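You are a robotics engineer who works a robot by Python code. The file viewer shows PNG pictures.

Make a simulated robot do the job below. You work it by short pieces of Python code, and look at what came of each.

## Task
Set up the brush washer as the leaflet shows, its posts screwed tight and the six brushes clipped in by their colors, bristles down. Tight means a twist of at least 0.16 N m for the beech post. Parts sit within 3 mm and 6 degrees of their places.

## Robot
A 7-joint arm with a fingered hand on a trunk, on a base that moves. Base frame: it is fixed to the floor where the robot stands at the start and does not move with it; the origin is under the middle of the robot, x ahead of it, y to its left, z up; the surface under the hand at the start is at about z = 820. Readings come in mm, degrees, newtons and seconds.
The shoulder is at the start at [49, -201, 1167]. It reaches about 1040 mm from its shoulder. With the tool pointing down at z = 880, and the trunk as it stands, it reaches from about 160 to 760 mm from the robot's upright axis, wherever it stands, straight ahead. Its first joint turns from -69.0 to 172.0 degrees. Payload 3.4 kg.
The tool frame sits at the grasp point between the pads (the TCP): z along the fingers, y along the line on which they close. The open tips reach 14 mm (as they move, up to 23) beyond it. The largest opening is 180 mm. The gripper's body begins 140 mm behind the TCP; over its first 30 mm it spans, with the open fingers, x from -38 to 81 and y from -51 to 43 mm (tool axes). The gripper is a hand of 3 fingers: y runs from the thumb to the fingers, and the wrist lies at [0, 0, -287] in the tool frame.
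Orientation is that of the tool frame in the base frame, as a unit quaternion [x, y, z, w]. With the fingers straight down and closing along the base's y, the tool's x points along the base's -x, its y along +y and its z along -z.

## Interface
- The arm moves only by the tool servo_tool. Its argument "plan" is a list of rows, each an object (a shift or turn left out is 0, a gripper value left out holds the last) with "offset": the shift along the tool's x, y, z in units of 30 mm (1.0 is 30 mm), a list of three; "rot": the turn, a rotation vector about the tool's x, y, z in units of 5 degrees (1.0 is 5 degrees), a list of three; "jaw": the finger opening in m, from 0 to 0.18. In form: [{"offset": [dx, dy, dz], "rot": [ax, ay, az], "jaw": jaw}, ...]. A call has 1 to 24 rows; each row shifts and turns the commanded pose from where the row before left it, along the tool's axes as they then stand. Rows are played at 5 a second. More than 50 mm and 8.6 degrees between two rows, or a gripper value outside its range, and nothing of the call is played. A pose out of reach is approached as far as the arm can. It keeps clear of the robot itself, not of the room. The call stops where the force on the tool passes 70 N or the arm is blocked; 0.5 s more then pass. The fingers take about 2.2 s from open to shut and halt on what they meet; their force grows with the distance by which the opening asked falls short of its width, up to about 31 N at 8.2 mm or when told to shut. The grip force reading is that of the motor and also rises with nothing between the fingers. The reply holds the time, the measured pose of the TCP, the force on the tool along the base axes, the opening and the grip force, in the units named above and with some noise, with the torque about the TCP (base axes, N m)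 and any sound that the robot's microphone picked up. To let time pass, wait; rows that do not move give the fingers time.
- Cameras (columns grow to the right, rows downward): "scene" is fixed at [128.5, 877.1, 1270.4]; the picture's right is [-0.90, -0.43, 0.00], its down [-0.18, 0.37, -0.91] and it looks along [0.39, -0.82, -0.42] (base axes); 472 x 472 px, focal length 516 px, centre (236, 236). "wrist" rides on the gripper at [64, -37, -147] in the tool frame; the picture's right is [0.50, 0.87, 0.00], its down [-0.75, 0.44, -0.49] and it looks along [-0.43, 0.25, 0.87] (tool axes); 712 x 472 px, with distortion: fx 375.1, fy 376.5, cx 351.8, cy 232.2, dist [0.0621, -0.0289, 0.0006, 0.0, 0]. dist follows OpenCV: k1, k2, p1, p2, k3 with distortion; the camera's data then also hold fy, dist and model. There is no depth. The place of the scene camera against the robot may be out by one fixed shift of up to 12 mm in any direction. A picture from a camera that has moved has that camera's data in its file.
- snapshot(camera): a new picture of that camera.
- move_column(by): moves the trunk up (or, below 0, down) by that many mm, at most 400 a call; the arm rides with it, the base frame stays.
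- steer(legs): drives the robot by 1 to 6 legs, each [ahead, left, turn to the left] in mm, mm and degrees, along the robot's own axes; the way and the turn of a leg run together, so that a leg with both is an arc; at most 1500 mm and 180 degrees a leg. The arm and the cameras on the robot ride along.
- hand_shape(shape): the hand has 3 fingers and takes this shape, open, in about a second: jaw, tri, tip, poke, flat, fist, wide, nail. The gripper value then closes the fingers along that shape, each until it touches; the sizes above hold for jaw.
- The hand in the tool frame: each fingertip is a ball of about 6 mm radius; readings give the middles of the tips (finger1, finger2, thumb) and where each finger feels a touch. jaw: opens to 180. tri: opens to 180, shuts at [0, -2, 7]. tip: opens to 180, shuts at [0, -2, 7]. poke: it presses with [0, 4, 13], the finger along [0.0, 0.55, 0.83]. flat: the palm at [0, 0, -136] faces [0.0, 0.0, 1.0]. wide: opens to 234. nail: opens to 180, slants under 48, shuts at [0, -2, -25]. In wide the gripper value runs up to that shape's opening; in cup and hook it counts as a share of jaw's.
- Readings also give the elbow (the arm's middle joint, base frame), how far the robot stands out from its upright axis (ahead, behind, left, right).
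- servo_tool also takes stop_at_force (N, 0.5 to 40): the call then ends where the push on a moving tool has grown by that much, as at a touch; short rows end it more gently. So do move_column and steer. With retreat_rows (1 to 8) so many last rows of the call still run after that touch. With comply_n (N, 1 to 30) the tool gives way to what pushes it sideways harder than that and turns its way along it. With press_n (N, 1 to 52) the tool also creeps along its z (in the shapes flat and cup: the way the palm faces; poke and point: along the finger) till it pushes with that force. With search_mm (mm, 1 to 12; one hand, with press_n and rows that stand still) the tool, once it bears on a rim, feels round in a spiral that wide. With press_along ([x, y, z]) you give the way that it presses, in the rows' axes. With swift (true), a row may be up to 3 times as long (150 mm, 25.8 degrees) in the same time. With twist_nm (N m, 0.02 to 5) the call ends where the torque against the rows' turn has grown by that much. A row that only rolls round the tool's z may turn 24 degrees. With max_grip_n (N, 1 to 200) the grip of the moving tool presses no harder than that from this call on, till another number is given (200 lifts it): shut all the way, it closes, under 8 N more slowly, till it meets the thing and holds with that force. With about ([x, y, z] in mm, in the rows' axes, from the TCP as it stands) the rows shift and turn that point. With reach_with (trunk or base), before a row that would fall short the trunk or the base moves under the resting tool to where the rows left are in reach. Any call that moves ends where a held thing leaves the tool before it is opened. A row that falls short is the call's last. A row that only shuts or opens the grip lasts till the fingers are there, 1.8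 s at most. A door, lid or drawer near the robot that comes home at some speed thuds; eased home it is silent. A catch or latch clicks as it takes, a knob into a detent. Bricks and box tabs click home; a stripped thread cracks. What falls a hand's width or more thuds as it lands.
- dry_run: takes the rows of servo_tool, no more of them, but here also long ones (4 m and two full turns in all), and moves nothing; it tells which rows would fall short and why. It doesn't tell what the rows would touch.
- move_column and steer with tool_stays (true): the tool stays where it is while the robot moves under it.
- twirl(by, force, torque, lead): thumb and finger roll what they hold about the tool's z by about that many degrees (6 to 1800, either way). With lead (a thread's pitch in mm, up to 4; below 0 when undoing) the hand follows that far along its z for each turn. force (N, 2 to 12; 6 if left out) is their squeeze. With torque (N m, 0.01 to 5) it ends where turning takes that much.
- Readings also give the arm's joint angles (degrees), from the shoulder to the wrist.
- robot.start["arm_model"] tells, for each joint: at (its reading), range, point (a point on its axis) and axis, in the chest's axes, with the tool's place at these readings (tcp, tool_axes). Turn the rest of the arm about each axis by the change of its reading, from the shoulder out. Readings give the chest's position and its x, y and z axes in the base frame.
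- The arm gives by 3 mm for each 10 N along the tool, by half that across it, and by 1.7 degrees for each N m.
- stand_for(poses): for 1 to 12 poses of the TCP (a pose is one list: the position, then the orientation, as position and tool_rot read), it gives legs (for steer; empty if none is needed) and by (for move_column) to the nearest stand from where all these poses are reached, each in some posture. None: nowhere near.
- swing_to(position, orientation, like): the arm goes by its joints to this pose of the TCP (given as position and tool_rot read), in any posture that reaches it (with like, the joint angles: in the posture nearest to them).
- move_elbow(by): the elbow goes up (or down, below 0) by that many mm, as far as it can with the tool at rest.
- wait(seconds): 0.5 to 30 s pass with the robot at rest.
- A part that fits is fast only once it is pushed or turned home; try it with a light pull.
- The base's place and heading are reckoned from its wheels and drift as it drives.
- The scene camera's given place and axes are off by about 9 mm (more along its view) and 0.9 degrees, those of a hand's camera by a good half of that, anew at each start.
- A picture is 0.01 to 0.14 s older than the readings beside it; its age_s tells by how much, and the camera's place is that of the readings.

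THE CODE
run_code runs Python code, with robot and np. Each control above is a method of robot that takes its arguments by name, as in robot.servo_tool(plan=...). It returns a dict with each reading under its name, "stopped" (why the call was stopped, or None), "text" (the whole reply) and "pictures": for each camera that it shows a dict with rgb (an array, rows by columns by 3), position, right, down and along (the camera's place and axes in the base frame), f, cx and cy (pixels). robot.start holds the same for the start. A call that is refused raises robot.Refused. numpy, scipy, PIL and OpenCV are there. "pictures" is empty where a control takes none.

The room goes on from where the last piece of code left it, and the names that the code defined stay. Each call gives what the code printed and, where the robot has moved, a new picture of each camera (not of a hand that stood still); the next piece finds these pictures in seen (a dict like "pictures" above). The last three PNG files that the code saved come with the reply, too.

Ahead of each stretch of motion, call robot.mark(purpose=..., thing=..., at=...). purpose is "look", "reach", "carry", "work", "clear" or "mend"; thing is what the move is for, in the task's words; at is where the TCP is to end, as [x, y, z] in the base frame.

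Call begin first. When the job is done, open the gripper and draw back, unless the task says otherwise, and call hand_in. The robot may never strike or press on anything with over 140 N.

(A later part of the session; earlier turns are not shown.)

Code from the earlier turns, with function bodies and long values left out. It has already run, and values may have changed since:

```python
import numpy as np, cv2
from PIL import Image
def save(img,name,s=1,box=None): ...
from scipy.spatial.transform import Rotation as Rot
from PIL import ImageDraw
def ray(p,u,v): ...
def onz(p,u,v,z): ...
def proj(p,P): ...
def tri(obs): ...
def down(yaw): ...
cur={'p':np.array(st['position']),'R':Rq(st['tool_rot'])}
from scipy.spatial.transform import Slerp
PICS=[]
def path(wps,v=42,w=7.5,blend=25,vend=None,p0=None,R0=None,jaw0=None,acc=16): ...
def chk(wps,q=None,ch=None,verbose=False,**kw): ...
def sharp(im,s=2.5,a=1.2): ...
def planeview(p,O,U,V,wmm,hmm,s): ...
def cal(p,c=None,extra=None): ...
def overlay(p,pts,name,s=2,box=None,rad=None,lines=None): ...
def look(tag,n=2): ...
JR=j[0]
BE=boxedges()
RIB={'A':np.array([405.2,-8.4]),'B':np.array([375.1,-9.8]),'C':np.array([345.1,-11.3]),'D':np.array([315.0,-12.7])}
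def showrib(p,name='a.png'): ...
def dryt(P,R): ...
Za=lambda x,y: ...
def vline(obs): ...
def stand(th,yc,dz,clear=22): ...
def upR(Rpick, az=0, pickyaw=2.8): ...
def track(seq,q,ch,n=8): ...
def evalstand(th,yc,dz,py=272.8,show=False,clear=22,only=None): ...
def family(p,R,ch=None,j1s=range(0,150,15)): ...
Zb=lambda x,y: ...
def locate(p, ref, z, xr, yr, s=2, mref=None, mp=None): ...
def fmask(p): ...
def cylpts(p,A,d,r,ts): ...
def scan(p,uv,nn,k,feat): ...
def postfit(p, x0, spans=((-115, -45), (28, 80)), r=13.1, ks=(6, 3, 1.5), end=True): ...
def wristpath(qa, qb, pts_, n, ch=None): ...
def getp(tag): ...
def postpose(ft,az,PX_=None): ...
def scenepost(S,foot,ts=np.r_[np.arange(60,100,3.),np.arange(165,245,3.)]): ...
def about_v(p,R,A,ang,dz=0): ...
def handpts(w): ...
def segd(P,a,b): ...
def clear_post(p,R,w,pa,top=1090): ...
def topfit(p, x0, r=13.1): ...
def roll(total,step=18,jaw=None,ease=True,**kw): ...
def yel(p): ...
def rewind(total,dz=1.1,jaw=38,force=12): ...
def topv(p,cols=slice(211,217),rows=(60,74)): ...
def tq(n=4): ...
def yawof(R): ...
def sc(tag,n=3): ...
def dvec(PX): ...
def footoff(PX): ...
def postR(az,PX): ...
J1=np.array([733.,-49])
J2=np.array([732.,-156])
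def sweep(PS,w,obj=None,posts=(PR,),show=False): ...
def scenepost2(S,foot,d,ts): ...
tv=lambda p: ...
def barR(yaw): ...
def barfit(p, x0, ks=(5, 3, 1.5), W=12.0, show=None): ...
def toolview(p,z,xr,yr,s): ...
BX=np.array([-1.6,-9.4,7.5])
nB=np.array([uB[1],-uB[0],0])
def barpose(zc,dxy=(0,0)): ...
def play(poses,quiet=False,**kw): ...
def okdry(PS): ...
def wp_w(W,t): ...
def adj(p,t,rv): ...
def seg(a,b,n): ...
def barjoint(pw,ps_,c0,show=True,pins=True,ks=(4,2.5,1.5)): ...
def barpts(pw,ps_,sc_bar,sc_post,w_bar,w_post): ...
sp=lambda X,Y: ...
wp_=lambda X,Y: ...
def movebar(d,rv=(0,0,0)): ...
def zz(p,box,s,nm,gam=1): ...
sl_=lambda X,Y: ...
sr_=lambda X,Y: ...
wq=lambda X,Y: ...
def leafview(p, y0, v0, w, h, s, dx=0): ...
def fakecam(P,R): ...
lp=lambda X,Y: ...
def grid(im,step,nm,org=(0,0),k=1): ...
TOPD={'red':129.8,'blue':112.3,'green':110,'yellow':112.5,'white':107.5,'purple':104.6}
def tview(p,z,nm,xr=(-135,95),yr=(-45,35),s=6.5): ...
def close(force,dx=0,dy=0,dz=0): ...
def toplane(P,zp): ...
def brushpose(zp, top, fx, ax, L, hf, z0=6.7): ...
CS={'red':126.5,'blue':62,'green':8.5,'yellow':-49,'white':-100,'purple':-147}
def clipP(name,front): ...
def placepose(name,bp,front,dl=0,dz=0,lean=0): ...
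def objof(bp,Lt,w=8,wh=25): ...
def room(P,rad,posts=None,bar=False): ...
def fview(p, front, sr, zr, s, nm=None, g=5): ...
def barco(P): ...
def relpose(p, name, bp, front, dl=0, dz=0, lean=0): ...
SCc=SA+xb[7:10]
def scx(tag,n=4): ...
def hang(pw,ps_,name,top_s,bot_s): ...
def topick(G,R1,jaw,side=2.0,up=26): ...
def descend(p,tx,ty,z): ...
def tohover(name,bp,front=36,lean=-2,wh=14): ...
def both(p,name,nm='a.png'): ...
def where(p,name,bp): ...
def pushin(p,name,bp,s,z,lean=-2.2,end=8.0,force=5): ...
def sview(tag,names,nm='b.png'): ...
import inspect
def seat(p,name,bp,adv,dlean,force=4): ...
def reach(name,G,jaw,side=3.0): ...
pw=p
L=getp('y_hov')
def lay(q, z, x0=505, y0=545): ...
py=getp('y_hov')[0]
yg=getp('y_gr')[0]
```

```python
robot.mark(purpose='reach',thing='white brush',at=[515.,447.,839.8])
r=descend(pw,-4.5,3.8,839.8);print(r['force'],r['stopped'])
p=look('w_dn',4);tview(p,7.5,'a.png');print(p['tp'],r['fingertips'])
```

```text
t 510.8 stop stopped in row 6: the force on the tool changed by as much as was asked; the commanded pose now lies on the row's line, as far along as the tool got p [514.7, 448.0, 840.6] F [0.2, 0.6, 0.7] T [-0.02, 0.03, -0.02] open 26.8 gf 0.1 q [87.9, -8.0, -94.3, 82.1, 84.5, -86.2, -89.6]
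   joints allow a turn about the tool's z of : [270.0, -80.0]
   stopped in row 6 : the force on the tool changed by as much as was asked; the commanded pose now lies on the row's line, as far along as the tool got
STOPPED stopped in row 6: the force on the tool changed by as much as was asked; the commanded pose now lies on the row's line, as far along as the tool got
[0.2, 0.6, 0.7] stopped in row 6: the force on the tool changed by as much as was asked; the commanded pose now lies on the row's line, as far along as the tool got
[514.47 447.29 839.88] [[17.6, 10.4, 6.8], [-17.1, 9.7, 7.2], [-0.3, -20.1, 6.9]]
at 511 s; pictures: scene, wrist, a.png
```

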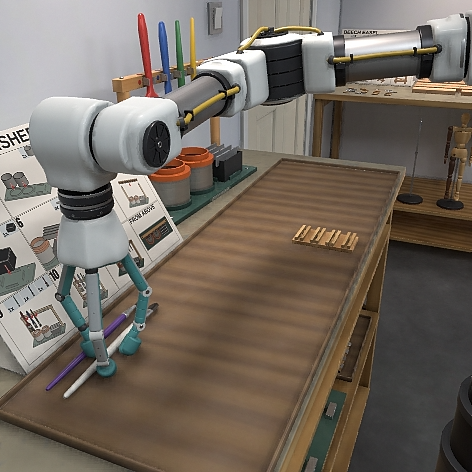

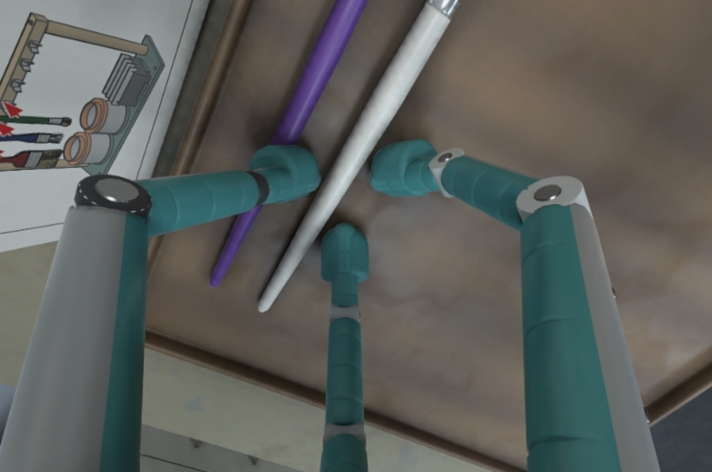

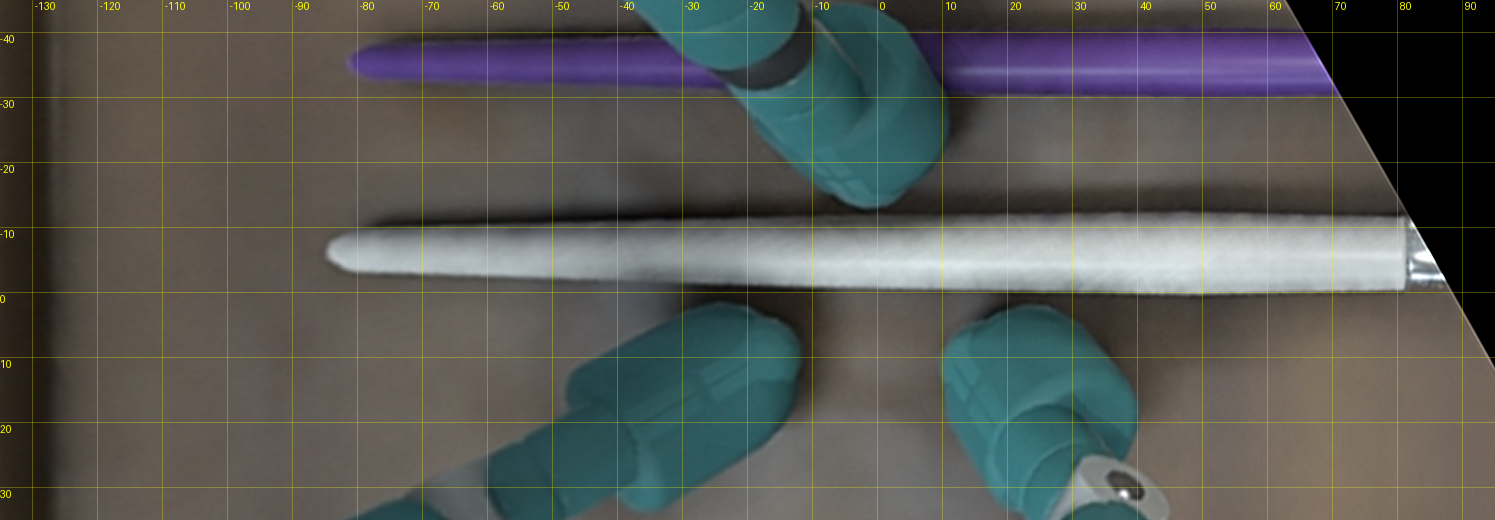

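```python
TOPD['white']=108.0;TOPD['purple']=105.4
r=close(17,dz=0.4);print(r['touch'],r['opening'],r['force'])
p=look('w_gr',4);tview(p,7.5,'a.png');print(p['tp'])
```

```text
t 512.5 stop None p [514.7, 448.1, 841.0] F [-0.6, 0.8, 1.9] T [0.01, 0.01, 0.02] open 10.3 gf 17.3 q [87.9, -8.0, -94.3, 82.1, 84.6, -86.2, -89.7]
   mean force : [-0.04, 0.29, 1.39]
   touch : [None, [-1.2, 3.1, 6.6], [-0.3, -8.7, 6.5]]
   joints allow a turn about the tool's z of : [270.0, -80.0]
  err [0.  0.1 0. ] [0. 0. 0.] rows 4
  tips [[6.9, 5.0, 5.0], [-2.8, 3.9, 6.1], [-0.5, -11.9, 6.2]]
[None, [-1.2, 3.1, 6.6], [-0.3, -8.7, 6.5]] 10.3 [-0.6, 0.8, 1.9]
[514.5  447.42 840.3 ]
at 512 s; pictures: scene, wrist, a.png
```

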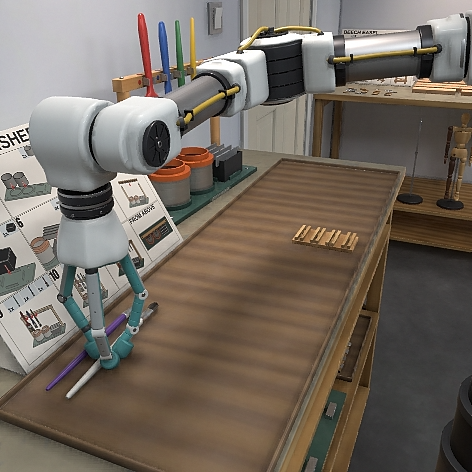

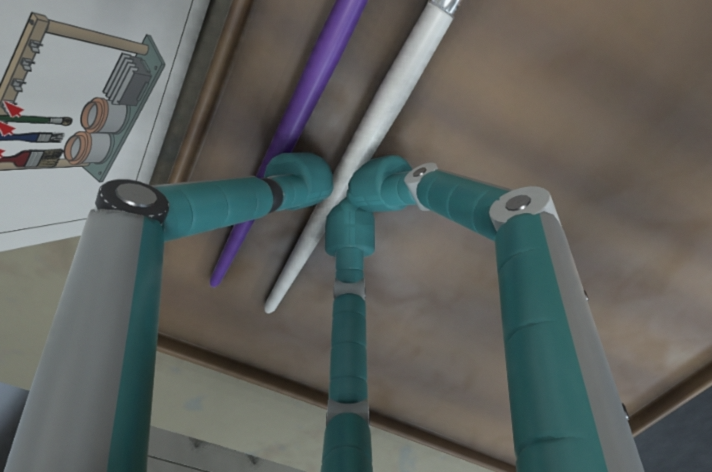

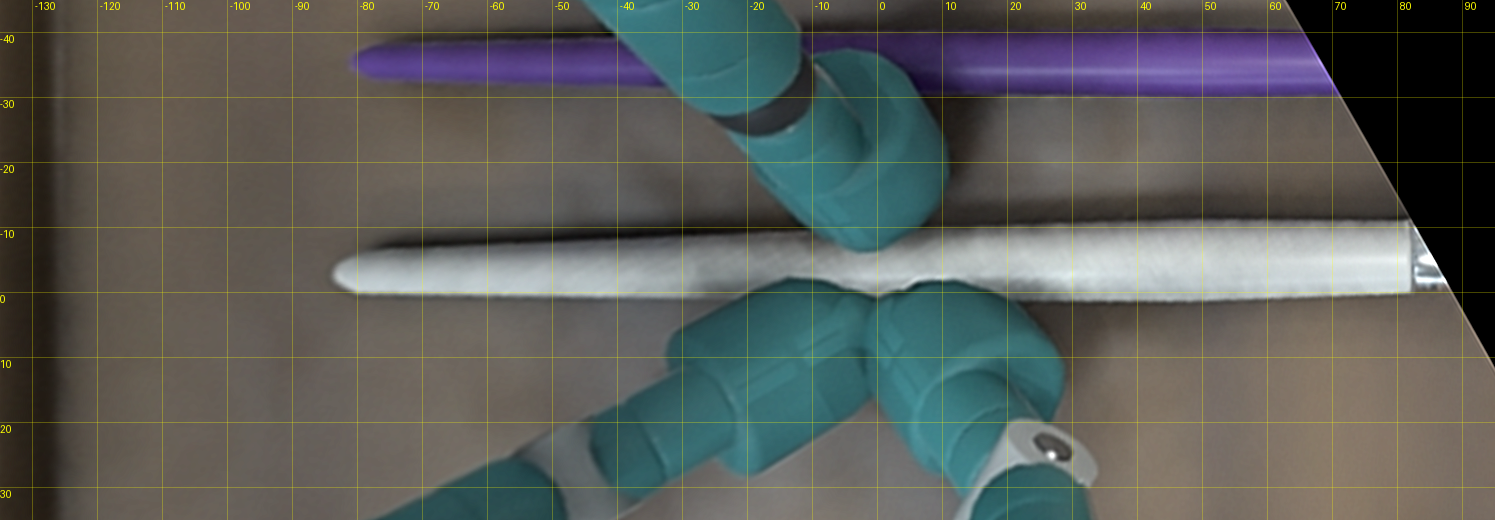

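```python
CS['white']=-100.2
bp=brushpose(7.5,np.array([-84,-2.8]),82.2,np.array([82,-5.4]),166.6,3,z0=7.5)
PS=tohover('white',bp,front=38,lean=-3.5,wh=8)
assert okdry(PS)
robot.mark(purpose='carry',thing='white brush',at=list(map(float,PS[-1][0])))
r=play(PS);print(r['fingertips'])
p=look('w_h',4);both(p,'white');where(p,'white',bp)
```

```text
pinch y -4.1, 84.8 below the end; yaw -1.0 pitch -0.6
27
{'leaf': 73, 'wall': 143, 'jars': 55, 'post': 73, 'z': 870, 'bar': 10, 'hung': 31}
chk worst 0.0 margin 4.1 end q [ 56.95  89.58 -74.52 105.88 -54.04 -32.07  51.97]
t 519.6 stop stopped in row 13: the held thing left the tool; the commanded pose is now the measured one p [716.8, -260.7, 1119.4] F [0.3, 0.2, 0.1] T [0.01, 0.0, -0.03] open 0.0 gf 0.1 q [52.5, 89.3, -69.9, 107.5, -52.1, -33.1, 48.8]
   joints allow a turn about the tool's z of : [120.0, -220.0]
   stopped in row 13 : the held thing left the tool; the commanded pose is now the measured one
STOPPED stopped in row 13: the held thing left the tool; the commanded pose is now the measured one
[[7.8, 2.9, 7.6], [-4.0, 2.8, 7.7], [0.0, -8.3, 7.1]]
clip point [-102.49   38.     -3.21] lean fwd 3.6 side -0.0
at 520 s; pictures: scene, wrist, a.png
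```

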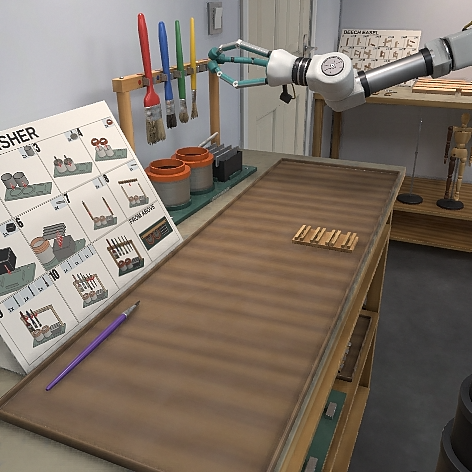

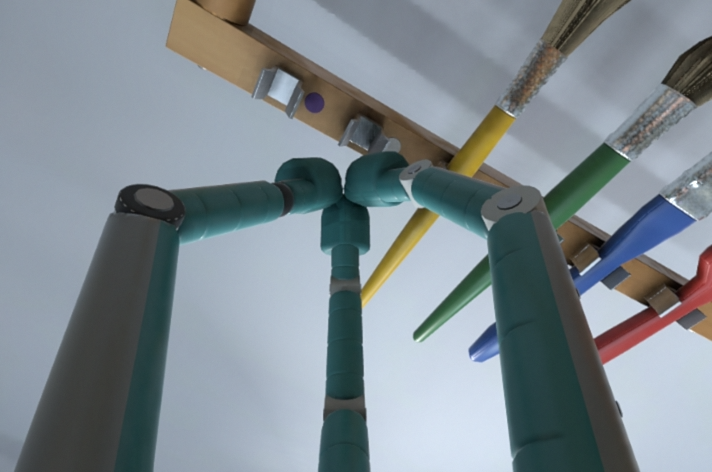

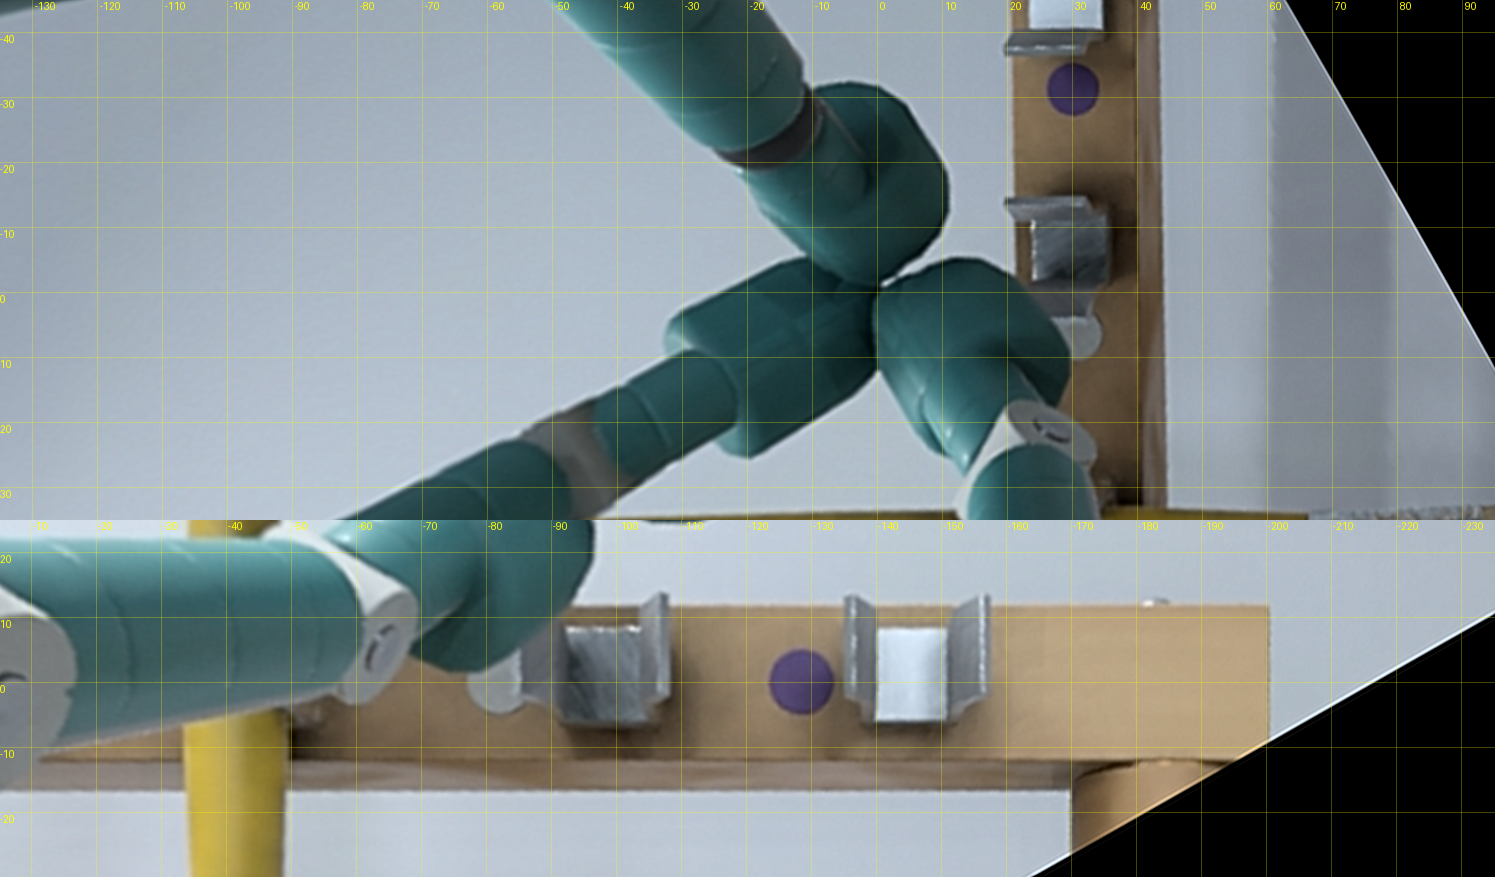

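```python
print(r['text'])
S=scx('w_fall');overlay(S,[],'b.png',s=11,box=(140,115,265,215),lines=[])
S0=getp('y_rel_s')[0];overlay(S0,[],'c.png',s=11,box=(140,115,265,215),lines=[])
```

```text
time_s: 519.6
position: [716.8, -260.7, 1119.4]
tool_rot: [0.013, 0.681, -0.002, 0.732]
force: [0.3, 0.2, 0.1]
wrist_torque: [0.01, 0.0, -0.03]
opening: 0.0
gripper_force: 0.1
shape: jaw
fingertips: [[7.8, 2.9, 7.6], [-4.0, 2.8, 7.7], [0.0, -8.3, 7.1]]
joint angles: [52.5, 89.3, -69.9, 107.5, -52.1, -33.1, 48.8]
elbow: [109.1, -393.6, 1183.1]
joints allow a turn about the tool's z of: [120.0, -220.0]
trunk travel left (down, up): [-306.0, 237.0]
robot x, y, heading: [8.7, 191.7, 2.5]
stands out: [703.0, 275.0, 266.0, 658.0]
chest position: [34.7, 183.9, 1198.7]
chest axes: [[0.9967, 0.0424, -0.0691], [-0.042, 0.9991, 0.0061], [0.0693, -0.0032, 0.9976]]
stopped in row 13: the held thing left the tool; the commanded pose is now the measured one
at 520 s; pictures: b.png, c.png
```

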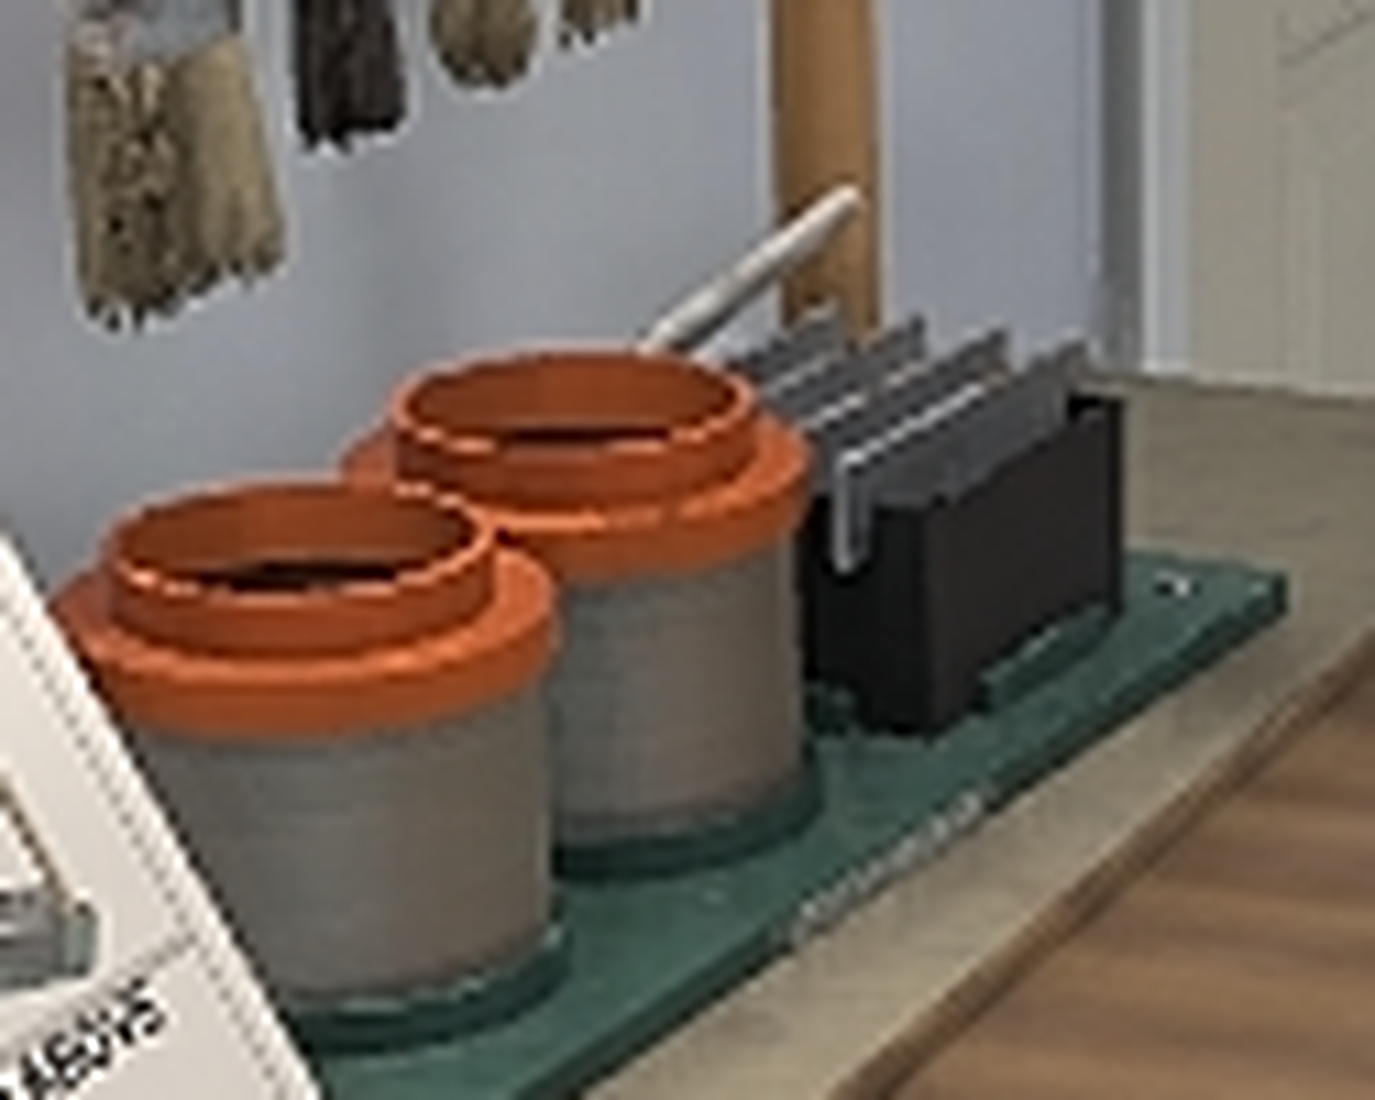

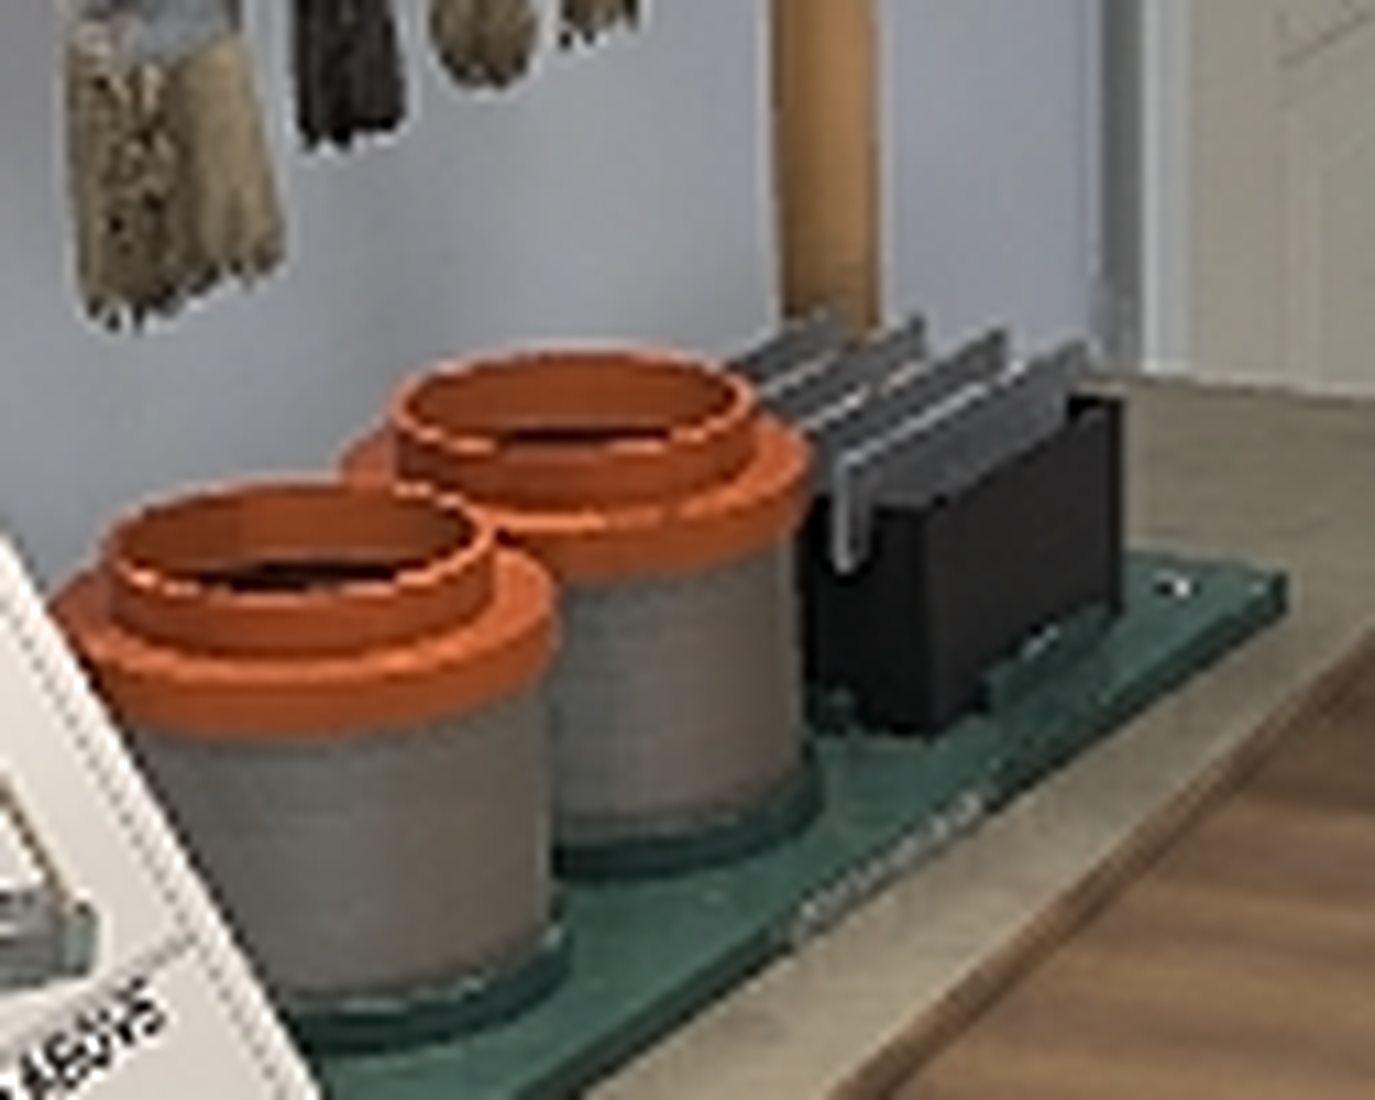

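```python
print(J1,J2,JR,BE,RIB,BX)
e1=(140+858/11-.5,115+197/11-.5);e2=(140+655/11-.5,115+348/11-.5)
for y in range(-340,-200,20):
    d=ray(S,*e1) if len(inspect.signature(ray).parameters)==3 else ray(S,e1)
    d=d[1] if isinstance(d,tuple) else d
    print(y,S['position']+d*(y-S['position'][1])/d[1])
print([ (x['tag']) for x in PICS if x.get('cam')=='wrist'])
```

```text
[733. -49.] [ 732. -156.] [ 733.79 -150.83  909.5    46.  ] [[-50.  -45.    1.    0. ]
 [-47.  -45.    1.    0. ]
 [-45.  -50.    0.    1. ]
 ...
 [ 35.6  48.5   1.    0. ]
 [ 30.4  49.2   1.    0. ]
 [ 35.6  49.2   1.    0. ]] {'A': array([405.2,  -8.4]), 'B': array([375.1,  -9.8]), 'C': array([345.1, -11.3]), 'D': array([315. , -12.7])} [-1.6 -9.4  7.5]
-340 [ 761.1  -340.    921.95]
-320 [ 750.44 -320.    927.65]
-300 [ 739.78 -300.    933.35]
-280 [ 729.11 -280.    939.05]
-260 [ 718.45 -260.    944.75]
-240 [ 707.79 -240.    950.45]
-220 [ 697.13 -220.    956.16]
['start', 'mid', 'brushes', 'leaflet', 'leaflet', 'base1', 'base2', 'jar1', 'jar1b', 'jar1c', 'jar1d', 'jar1 over', 'jar2', 'jar2 over', 'jar2 set', 'sv1', 'sv1 over', 'sv2', 'sv2 over', 'rim1', 'rim1 over', 'rim1 set', 'rim2', 'rim2 over', 'box', 'box held', 'box over', 'box rail', 'box rail2', 'ribA', 'ribA held', 'ribA over', 'ribA over2', 'A1', 'A1b', 'A2', 'ribB', 'rib held', 'hover', 'B1', 'B2', 'B2b', 'B3', 'ribC', 'rib held', 'hover', 'C0', 'C1', 'C2', 'C3', 'ribD', 'rib held', 'hover', 'D1', 'D2', 'ribs done', 'pre steer', 'post steer', 'post2', 'post2 held', 'post2 lifted', 'post over R', 'st0', 'st1', 'st2', 'st3', 'top1', 'top2', 'slip', 'regrip', 'pre steer2', 'post steer2', 'post1 hover', 'post1 low', 'post1 lifted', 'post1 back', 'post1 over', 'post1 hover2', 'post1 on', 'top L', 'top L2', 'L done', 'bar hover', 'bar low',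 'bar held', 'bar lifted', 'bar over', 'leaflet bar', 'bar over', 'bar low2', 'bar in1', 'bar in2', 'bar in3', 'leaflet close', 'red low', 'red held', 'red lifted', 'red hover', 'red mouth', 'red in', 'red eased', 'red free', 'blue hover', 'blue low', 'blue held', 'blue hover2', 'blue in', 'blue free', 'green hover', 'green low', 'green held', 'green hover2', 'green in', 'g_in', 'g_in2', 'g_rel', 'y_hov', 'y_gr', 'y_h', 'y_in', 'y_in2', 'y_rel', 'w_hov', 'w_dn', 'w_gr', 'w_h']
at 520 s; pictures: none, as the robot has not moved
```

```python
def pitched(yaw,pit,az=2.7):
    # fingers down, then tipped by pit degrees toward the azimuth az
    return Rot.from_rotvec(np.array([np.sin(np.radians(az)),-np.cos(np.radians(az)),0])*pit,degrees=True).as_matrix()@down(yaw)
o1,d1=ray(S,*e1);o2,d2=ray(S,*e2);nS=np.cross(d1,d2);nS/=np.linalg.norm(nS)
cands=[]
for ye in (-320,-290,-260,-230):
    E_=o1+d1*(ye-o1[1])/d1[1]
    for t in np.arange(1000,1500,2.):
        d=o2+d2*t-E_;d/=np.linalg.norm(d);H_=E_+216*d
        if abs(H_[2]-836)<1.5: cands.append((E_,H_));print(E_.round(),H_.round())
Pl=np.array([668,-285,1012.]);Rl=pitched(15,32)
print(Rl.round(2));q=fakecam(Pl,Rl);print(q['position'],q['along'])
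im=Image.fromarray(getp('g_rel')[0]['rgb']);D_=ImageDraw.Draw(im)
for E_,H_ in cands: D_.line([tuple(x) for x in proj(q,np.array([E_,H_]))],fill=(255,255,0),width=2)
bx=np.array([[679,-322,899],[779,-322,899],[779,-222,899],[679,-222,899],[679,-322,899.]]);D_.line([tuple(x) for x in proj(q,bx)],fill=(255,0,0),width=2)
D_.line([tuple(x) for x in proj(q,np.array([[732+50*np.cos(a),-156+50*np.sin(a),915] for a in np.linspace(0,6.3,30)]))],fill=(255,120,0),width=2)
im.save('a.png')
wps=[(cur['p']-nB*30+[0,0,-25],Slerp([0,1],Rot.from_matrix([cur['R'],Rl]))(.3).as_matrix(),40),(Pl,Rl,40)]
PS=path(wps,v=36,w=7.5,blend=25,acc=12,vend=6);print(len(PS));sweep(PS,40);chk(wps,verbose=True);print(okdry(PS))
```

```text
[ 750. -320.  928.] [ 845. -149.  837.]
[ 734. -290.  936.] [ 843. -132.  837.]
[ 734. -290.  936.] [ 887. -404.  835.]
[ 734. -290.  936.] [ 887. -405.  835.]
[ 734. -290.  936.] [ 886. -406.  836.]
[ 734. -290.  936.] [ 886. -407.  836.]
[ 734. -290.  936.] [ 885. -408.  837.]
[ 734. -290.  936.] [ 885. -409.  837.]
[ 718. -260.  945.] [ 842. -120.  836.]
[ 718. -260.  945.] [ 879. -354.  835.]
[ 718. -260.  945.] [ 879. -355.  836.]
[ 718. -260.  945.] [ 878. -357.  836.]
[ 718. -260.  945.] [ 878. -359.  837.]
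[ 702. -230.  953.] [ 840. -110.  837.]
[ 702. -230.  953.] [ 843. -117.  835.]
[ 702. -230.  953.] [ 871. -295.  835.]
[ 702. -230.  953.] [ 870. -298.  836.]
[ 702. -230.  953.] [ 870. -301.  836.]
[ 702. -230.  953.] [ 869. -304.  837.]
[[-0.82 -0.23  0.53]
 [-0.25  0.97  0.02]
 [-0.52 -0.11 -0.85]]
[ 542.02 -338.04 1113.95] [ 0.75  0.37 -0.55]
12
{'leaf': 341, 'wall': 153, 'jars': 90, 'post': 75, 'z': 985, 'bar': 13, 'hung': 34}
[ 712.55 -260.61 1115.86] [ 52.25  90.37 -69.39 107.84 -49.07 -30.36  46.47] 0.0 [ 104.15 -394.4  1187.13]
[ 704.06 -260.44 1108.78] [ 51.97  92.75 -68.53 110.68 -39.91 -26.48  37.83] 0.0 [  92.41 -395.72 1198.12]
[ 692.99 -260.25 1099.46] [ 50.12  95.39 -65.74 114.83 -22.86 -23.39  21.54] 0.0 [  80.19 -396.31 1211.31]
[ 685.63 -261.97 1088.39] [ 44.56  97.17 -58.57 118.59  -1.18 -23.19   1.35] 0.0 [  75.16 -395.9  1223.71]
[ 682.46 -265.84 1075.36] [ 36.41  97.97 -47.39 120.86  21.83 -25.82 -19.36] 0.0 [  78.24 -394.94 1233.93]
[ 679.47 -269.81 1062.23] [ 29.1   97.45 -35.35 121.39  42.77 -31.72 -38.1 ] 0.0 [  86.28 -394.21 1236.62]
[ 676.47 -273.78 1049.11] [ 25.03  93.24 -24.15 119.87  58.38 -42.69 -54.16] 0.0 [ 100.27 -394.55 1215.6 ]
[ 673.48 -277.75 1035.99] [ 27.89  82.84 -16.76 116.57  65.05 -60.41 -66.89] 0.0 [ 127.23 -389.04 1157.33]
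[ 670.51 -281.68 1023.  ] [ 37.69  75.99 -20.34 112.38  67.28 -73.62 -73.62] 0.0 [ 158.35 -377.68 1127.36]
[ 668.68 -284.09 1015.  ] [ 43.55  73.46 -24.16 109.54  68.39 -79.48 -76.31] 0.0 [ 175.75 -371.42 1121.71]
[ 668. -285. 1012.] [ 46.15  73.   -26.5  108.44  69.02 -81.03 -77.04] 0.0 [ 181.3  -369.86 1123.01]
chk worst 0.0 margin 22.6 end q [ 46.15  73.   -26.5  108.44  69.02 -81.03 -77.04]
True
at 520 s; pictures: scene, wrist, a.png
```

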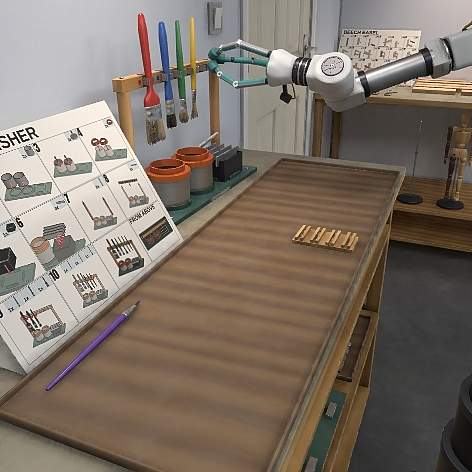

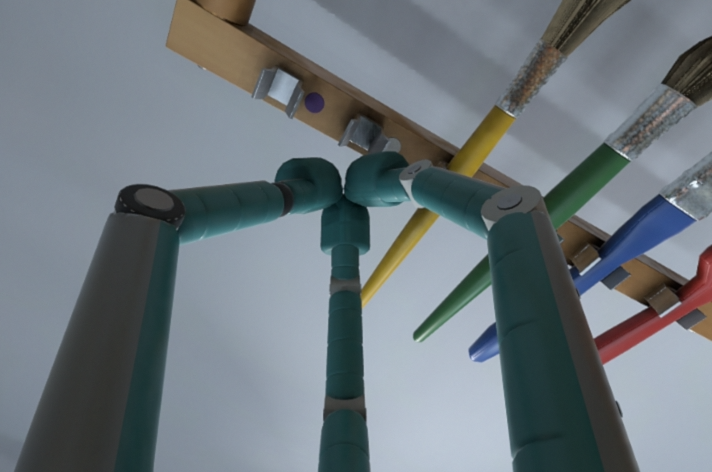

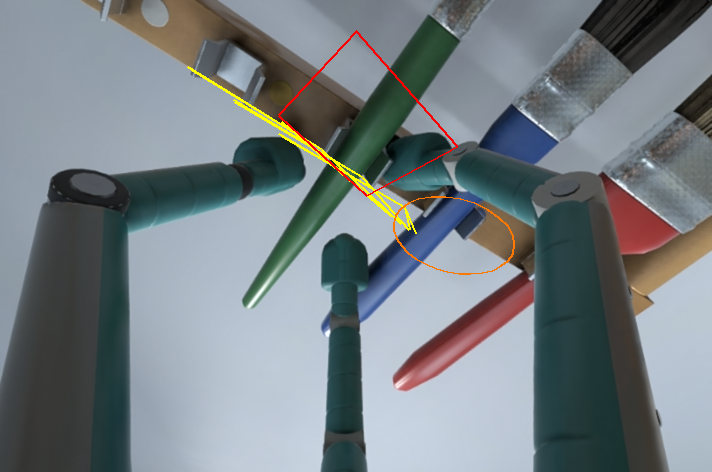

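```python
PS=[(P_,R_,(40 if i==2 else None)) for i,(P_,R_,j) in enumerate(PS)]
robot.mark(purpose='mend',thing='white brush',at=list(map(float,Pl)))
r=play(PS)
pf=look('w_look',6);overlay(pf,[],'a.png',s=4,box=(180,20,520,290))
```

```text
t 523.4 stop None p [667.9, -283.9, 1013.5] F [-0.5, -0.5, -0.1] T [0.01, 0.01, -0.01] open 40.8 gf 0.0 q [43.9, 71.7, -22.8, 109.6, 67.9, -83.2, -77.2]
   joints allow a turn about the tool's z of : [270.0, -90.0]
  err [-0.1  1.1  1.5] [-0.18 -0.04  0.25] rows 12
at 523 s; pictures: scene, wrist, a.png
```

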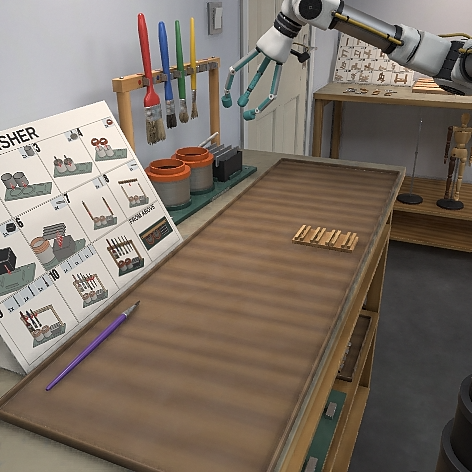

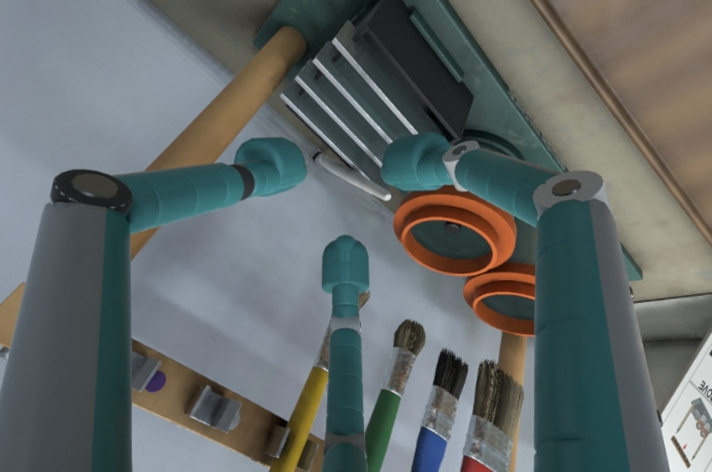

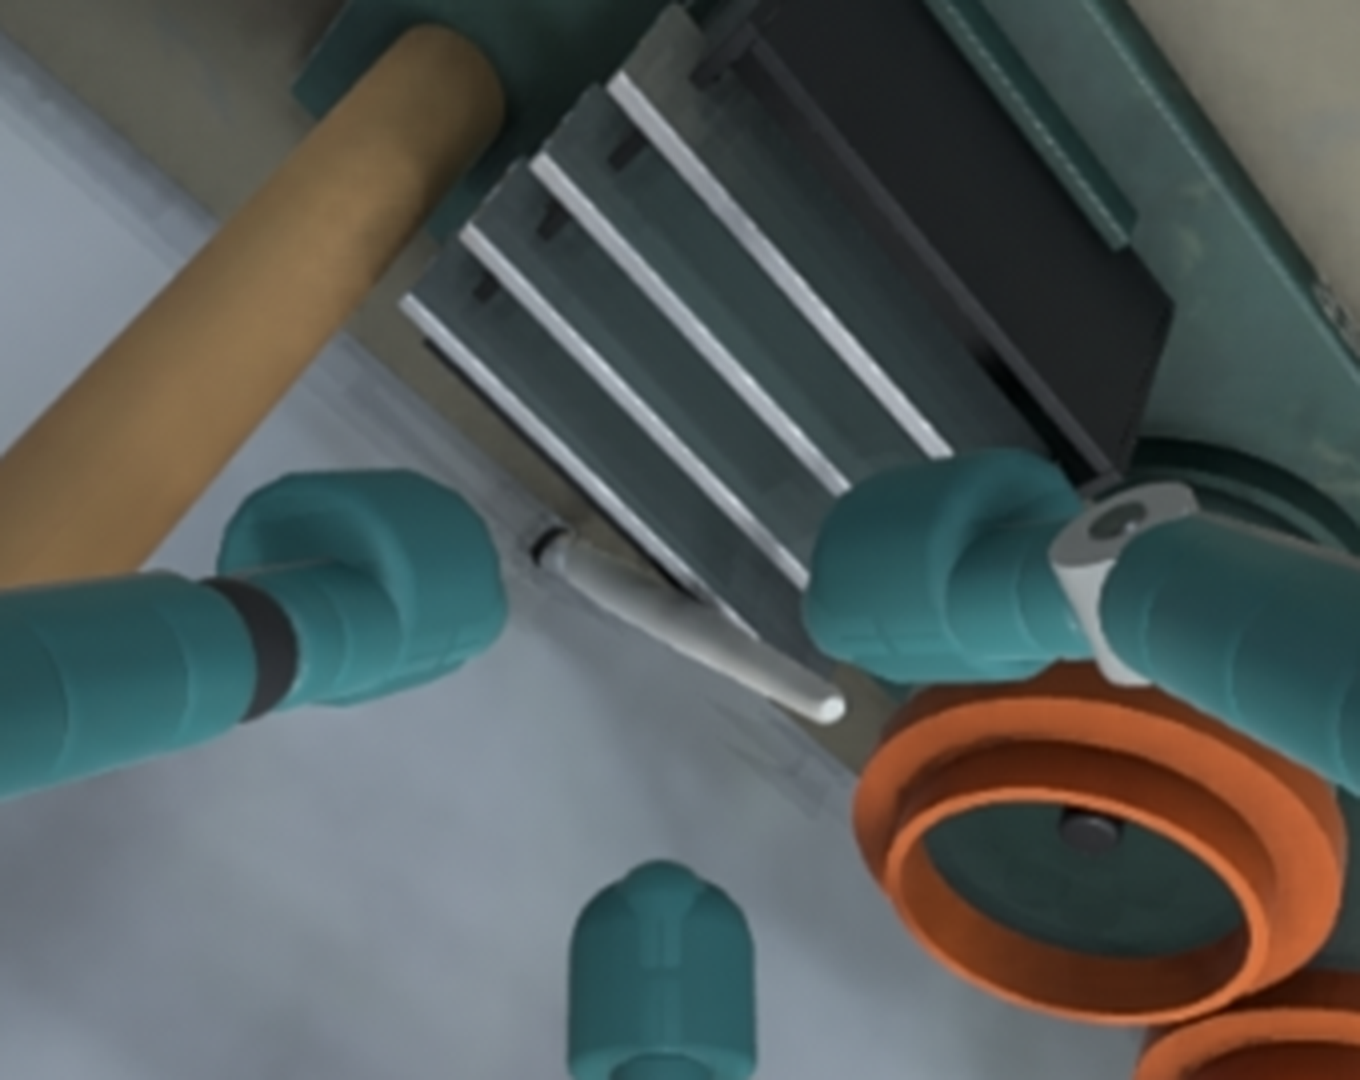

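```python
S=scx('w_fall2',6)
ew=(180+829/4-.5,20+708/4-.5);hw=(180+540/4-.5,20+546/4-.5)
E_,res=tri([(S,*e1),(pf,*ew)]);print(E_,res)
o,d=ray(pf,*hw)
for t in np.arange(380,480,10): 
    H_=o+d*t;print(t,H_.round(1),np.linalg.norm(H_-E_).round(1),'off scene plane',((H_-o1)@nS).round(1))
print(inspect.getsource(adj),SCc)
ribs=[]
for k,(u,v) in enumerate([(408,300),(468,232),(538,160),(617,78)]): print(onz(pf,180+u/4-.5,20+v/4-.5,899))
```

```text
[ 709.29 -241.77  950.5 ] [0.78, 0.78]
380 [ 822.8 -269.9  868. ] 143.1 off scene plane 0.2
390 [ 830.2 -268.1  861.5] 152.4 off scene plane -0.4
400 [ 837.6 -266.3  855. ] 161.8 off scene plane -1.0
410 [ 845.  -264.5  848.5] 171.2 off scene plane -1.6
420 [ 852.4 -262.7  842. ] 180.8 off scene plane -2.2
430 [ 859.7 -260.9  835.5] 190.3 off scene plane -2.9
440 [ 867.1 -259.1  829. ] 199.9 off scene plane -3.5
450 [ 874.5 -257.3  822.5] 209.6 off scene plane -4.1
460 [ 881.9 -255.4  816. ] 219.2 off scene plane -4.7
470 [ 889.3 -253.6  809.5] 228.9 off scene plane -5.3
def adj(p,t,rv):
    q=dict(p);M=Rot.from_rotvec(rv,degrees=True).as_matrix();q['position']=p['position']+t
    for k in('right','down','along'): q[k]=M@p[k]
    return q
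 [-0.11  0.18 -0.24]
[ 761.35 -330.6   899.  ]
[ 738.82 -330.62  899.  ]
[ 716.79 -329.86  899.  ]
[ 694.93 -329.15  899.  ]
at 523 s; pictures: none, as the robot has not moved
```

```python
H_=o+d*454.5;dW=(H_-E_)/np.linalg.norm(H_-E_);EW=E_.copy();print(H_,dW)
pf=look('w_look2',12)
def enh(p,box,s,g=.7):
    im=Image.fromarray(p['rgb']).crop(box);im=im.resize((im.width*s,im.height*s),Image.BICUBIC);v=np.array(im).astype(float);v=sharp(v,s*.8,1.0);lo,hi=np.percentile(v,[.3,99.7]);return (np.clip((v-lo)/(hi-lo),0,1)**g*255).astype(np.uint8)
save(enh(pf,(300,135,370,190),18,.9),'a.png')
py=cal(getp('y_gr')[0]);save(enh(py,(175,330,285,420),11,.8),'b.png')
for k in np.arange(0,217,18): print(k,(EW+dW*k).round(1),proj(pf,EW+dW*k).round(1))
```

```text
[ 877.83 -256.44  819.6 ] [ 0.79 -0.07 -0.61]
0 [ 709.3 -241.8  950.5] [387.4 195.5]
18 [ 723.5 -243.   939.5] [377.3 190. ]
36 [ 737.7 -244.2  928.5] [368.2 185.2]
54 [ 751.8 -245.5  917.5] [360.2 180.8]
72 [ 766.  -246.7  906.4] [353.  176.9]
90 [ 780.2 -247.9  895.4] [346.5 173.4]
108 [ 794.4 -249.2  884.4] [340.6 170.2]
126 [ 808.6 -250.4  873.4] [335.2 167.3]
144 [ 822.8 -251.6  862.4] [330.3 164.6]
162 [ 836.9 -252.9  851.4] [325.7 162.1]
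180 [ 851.1 -254.1  840.3] [321.6 159.8]
198 [ 865.3 -255.3  829.3] [317.7 157.7]
216 [ 879.5 -256.6  818.3] [314.1 155.8]
at 523 s; pictures: a.png, b.png
```

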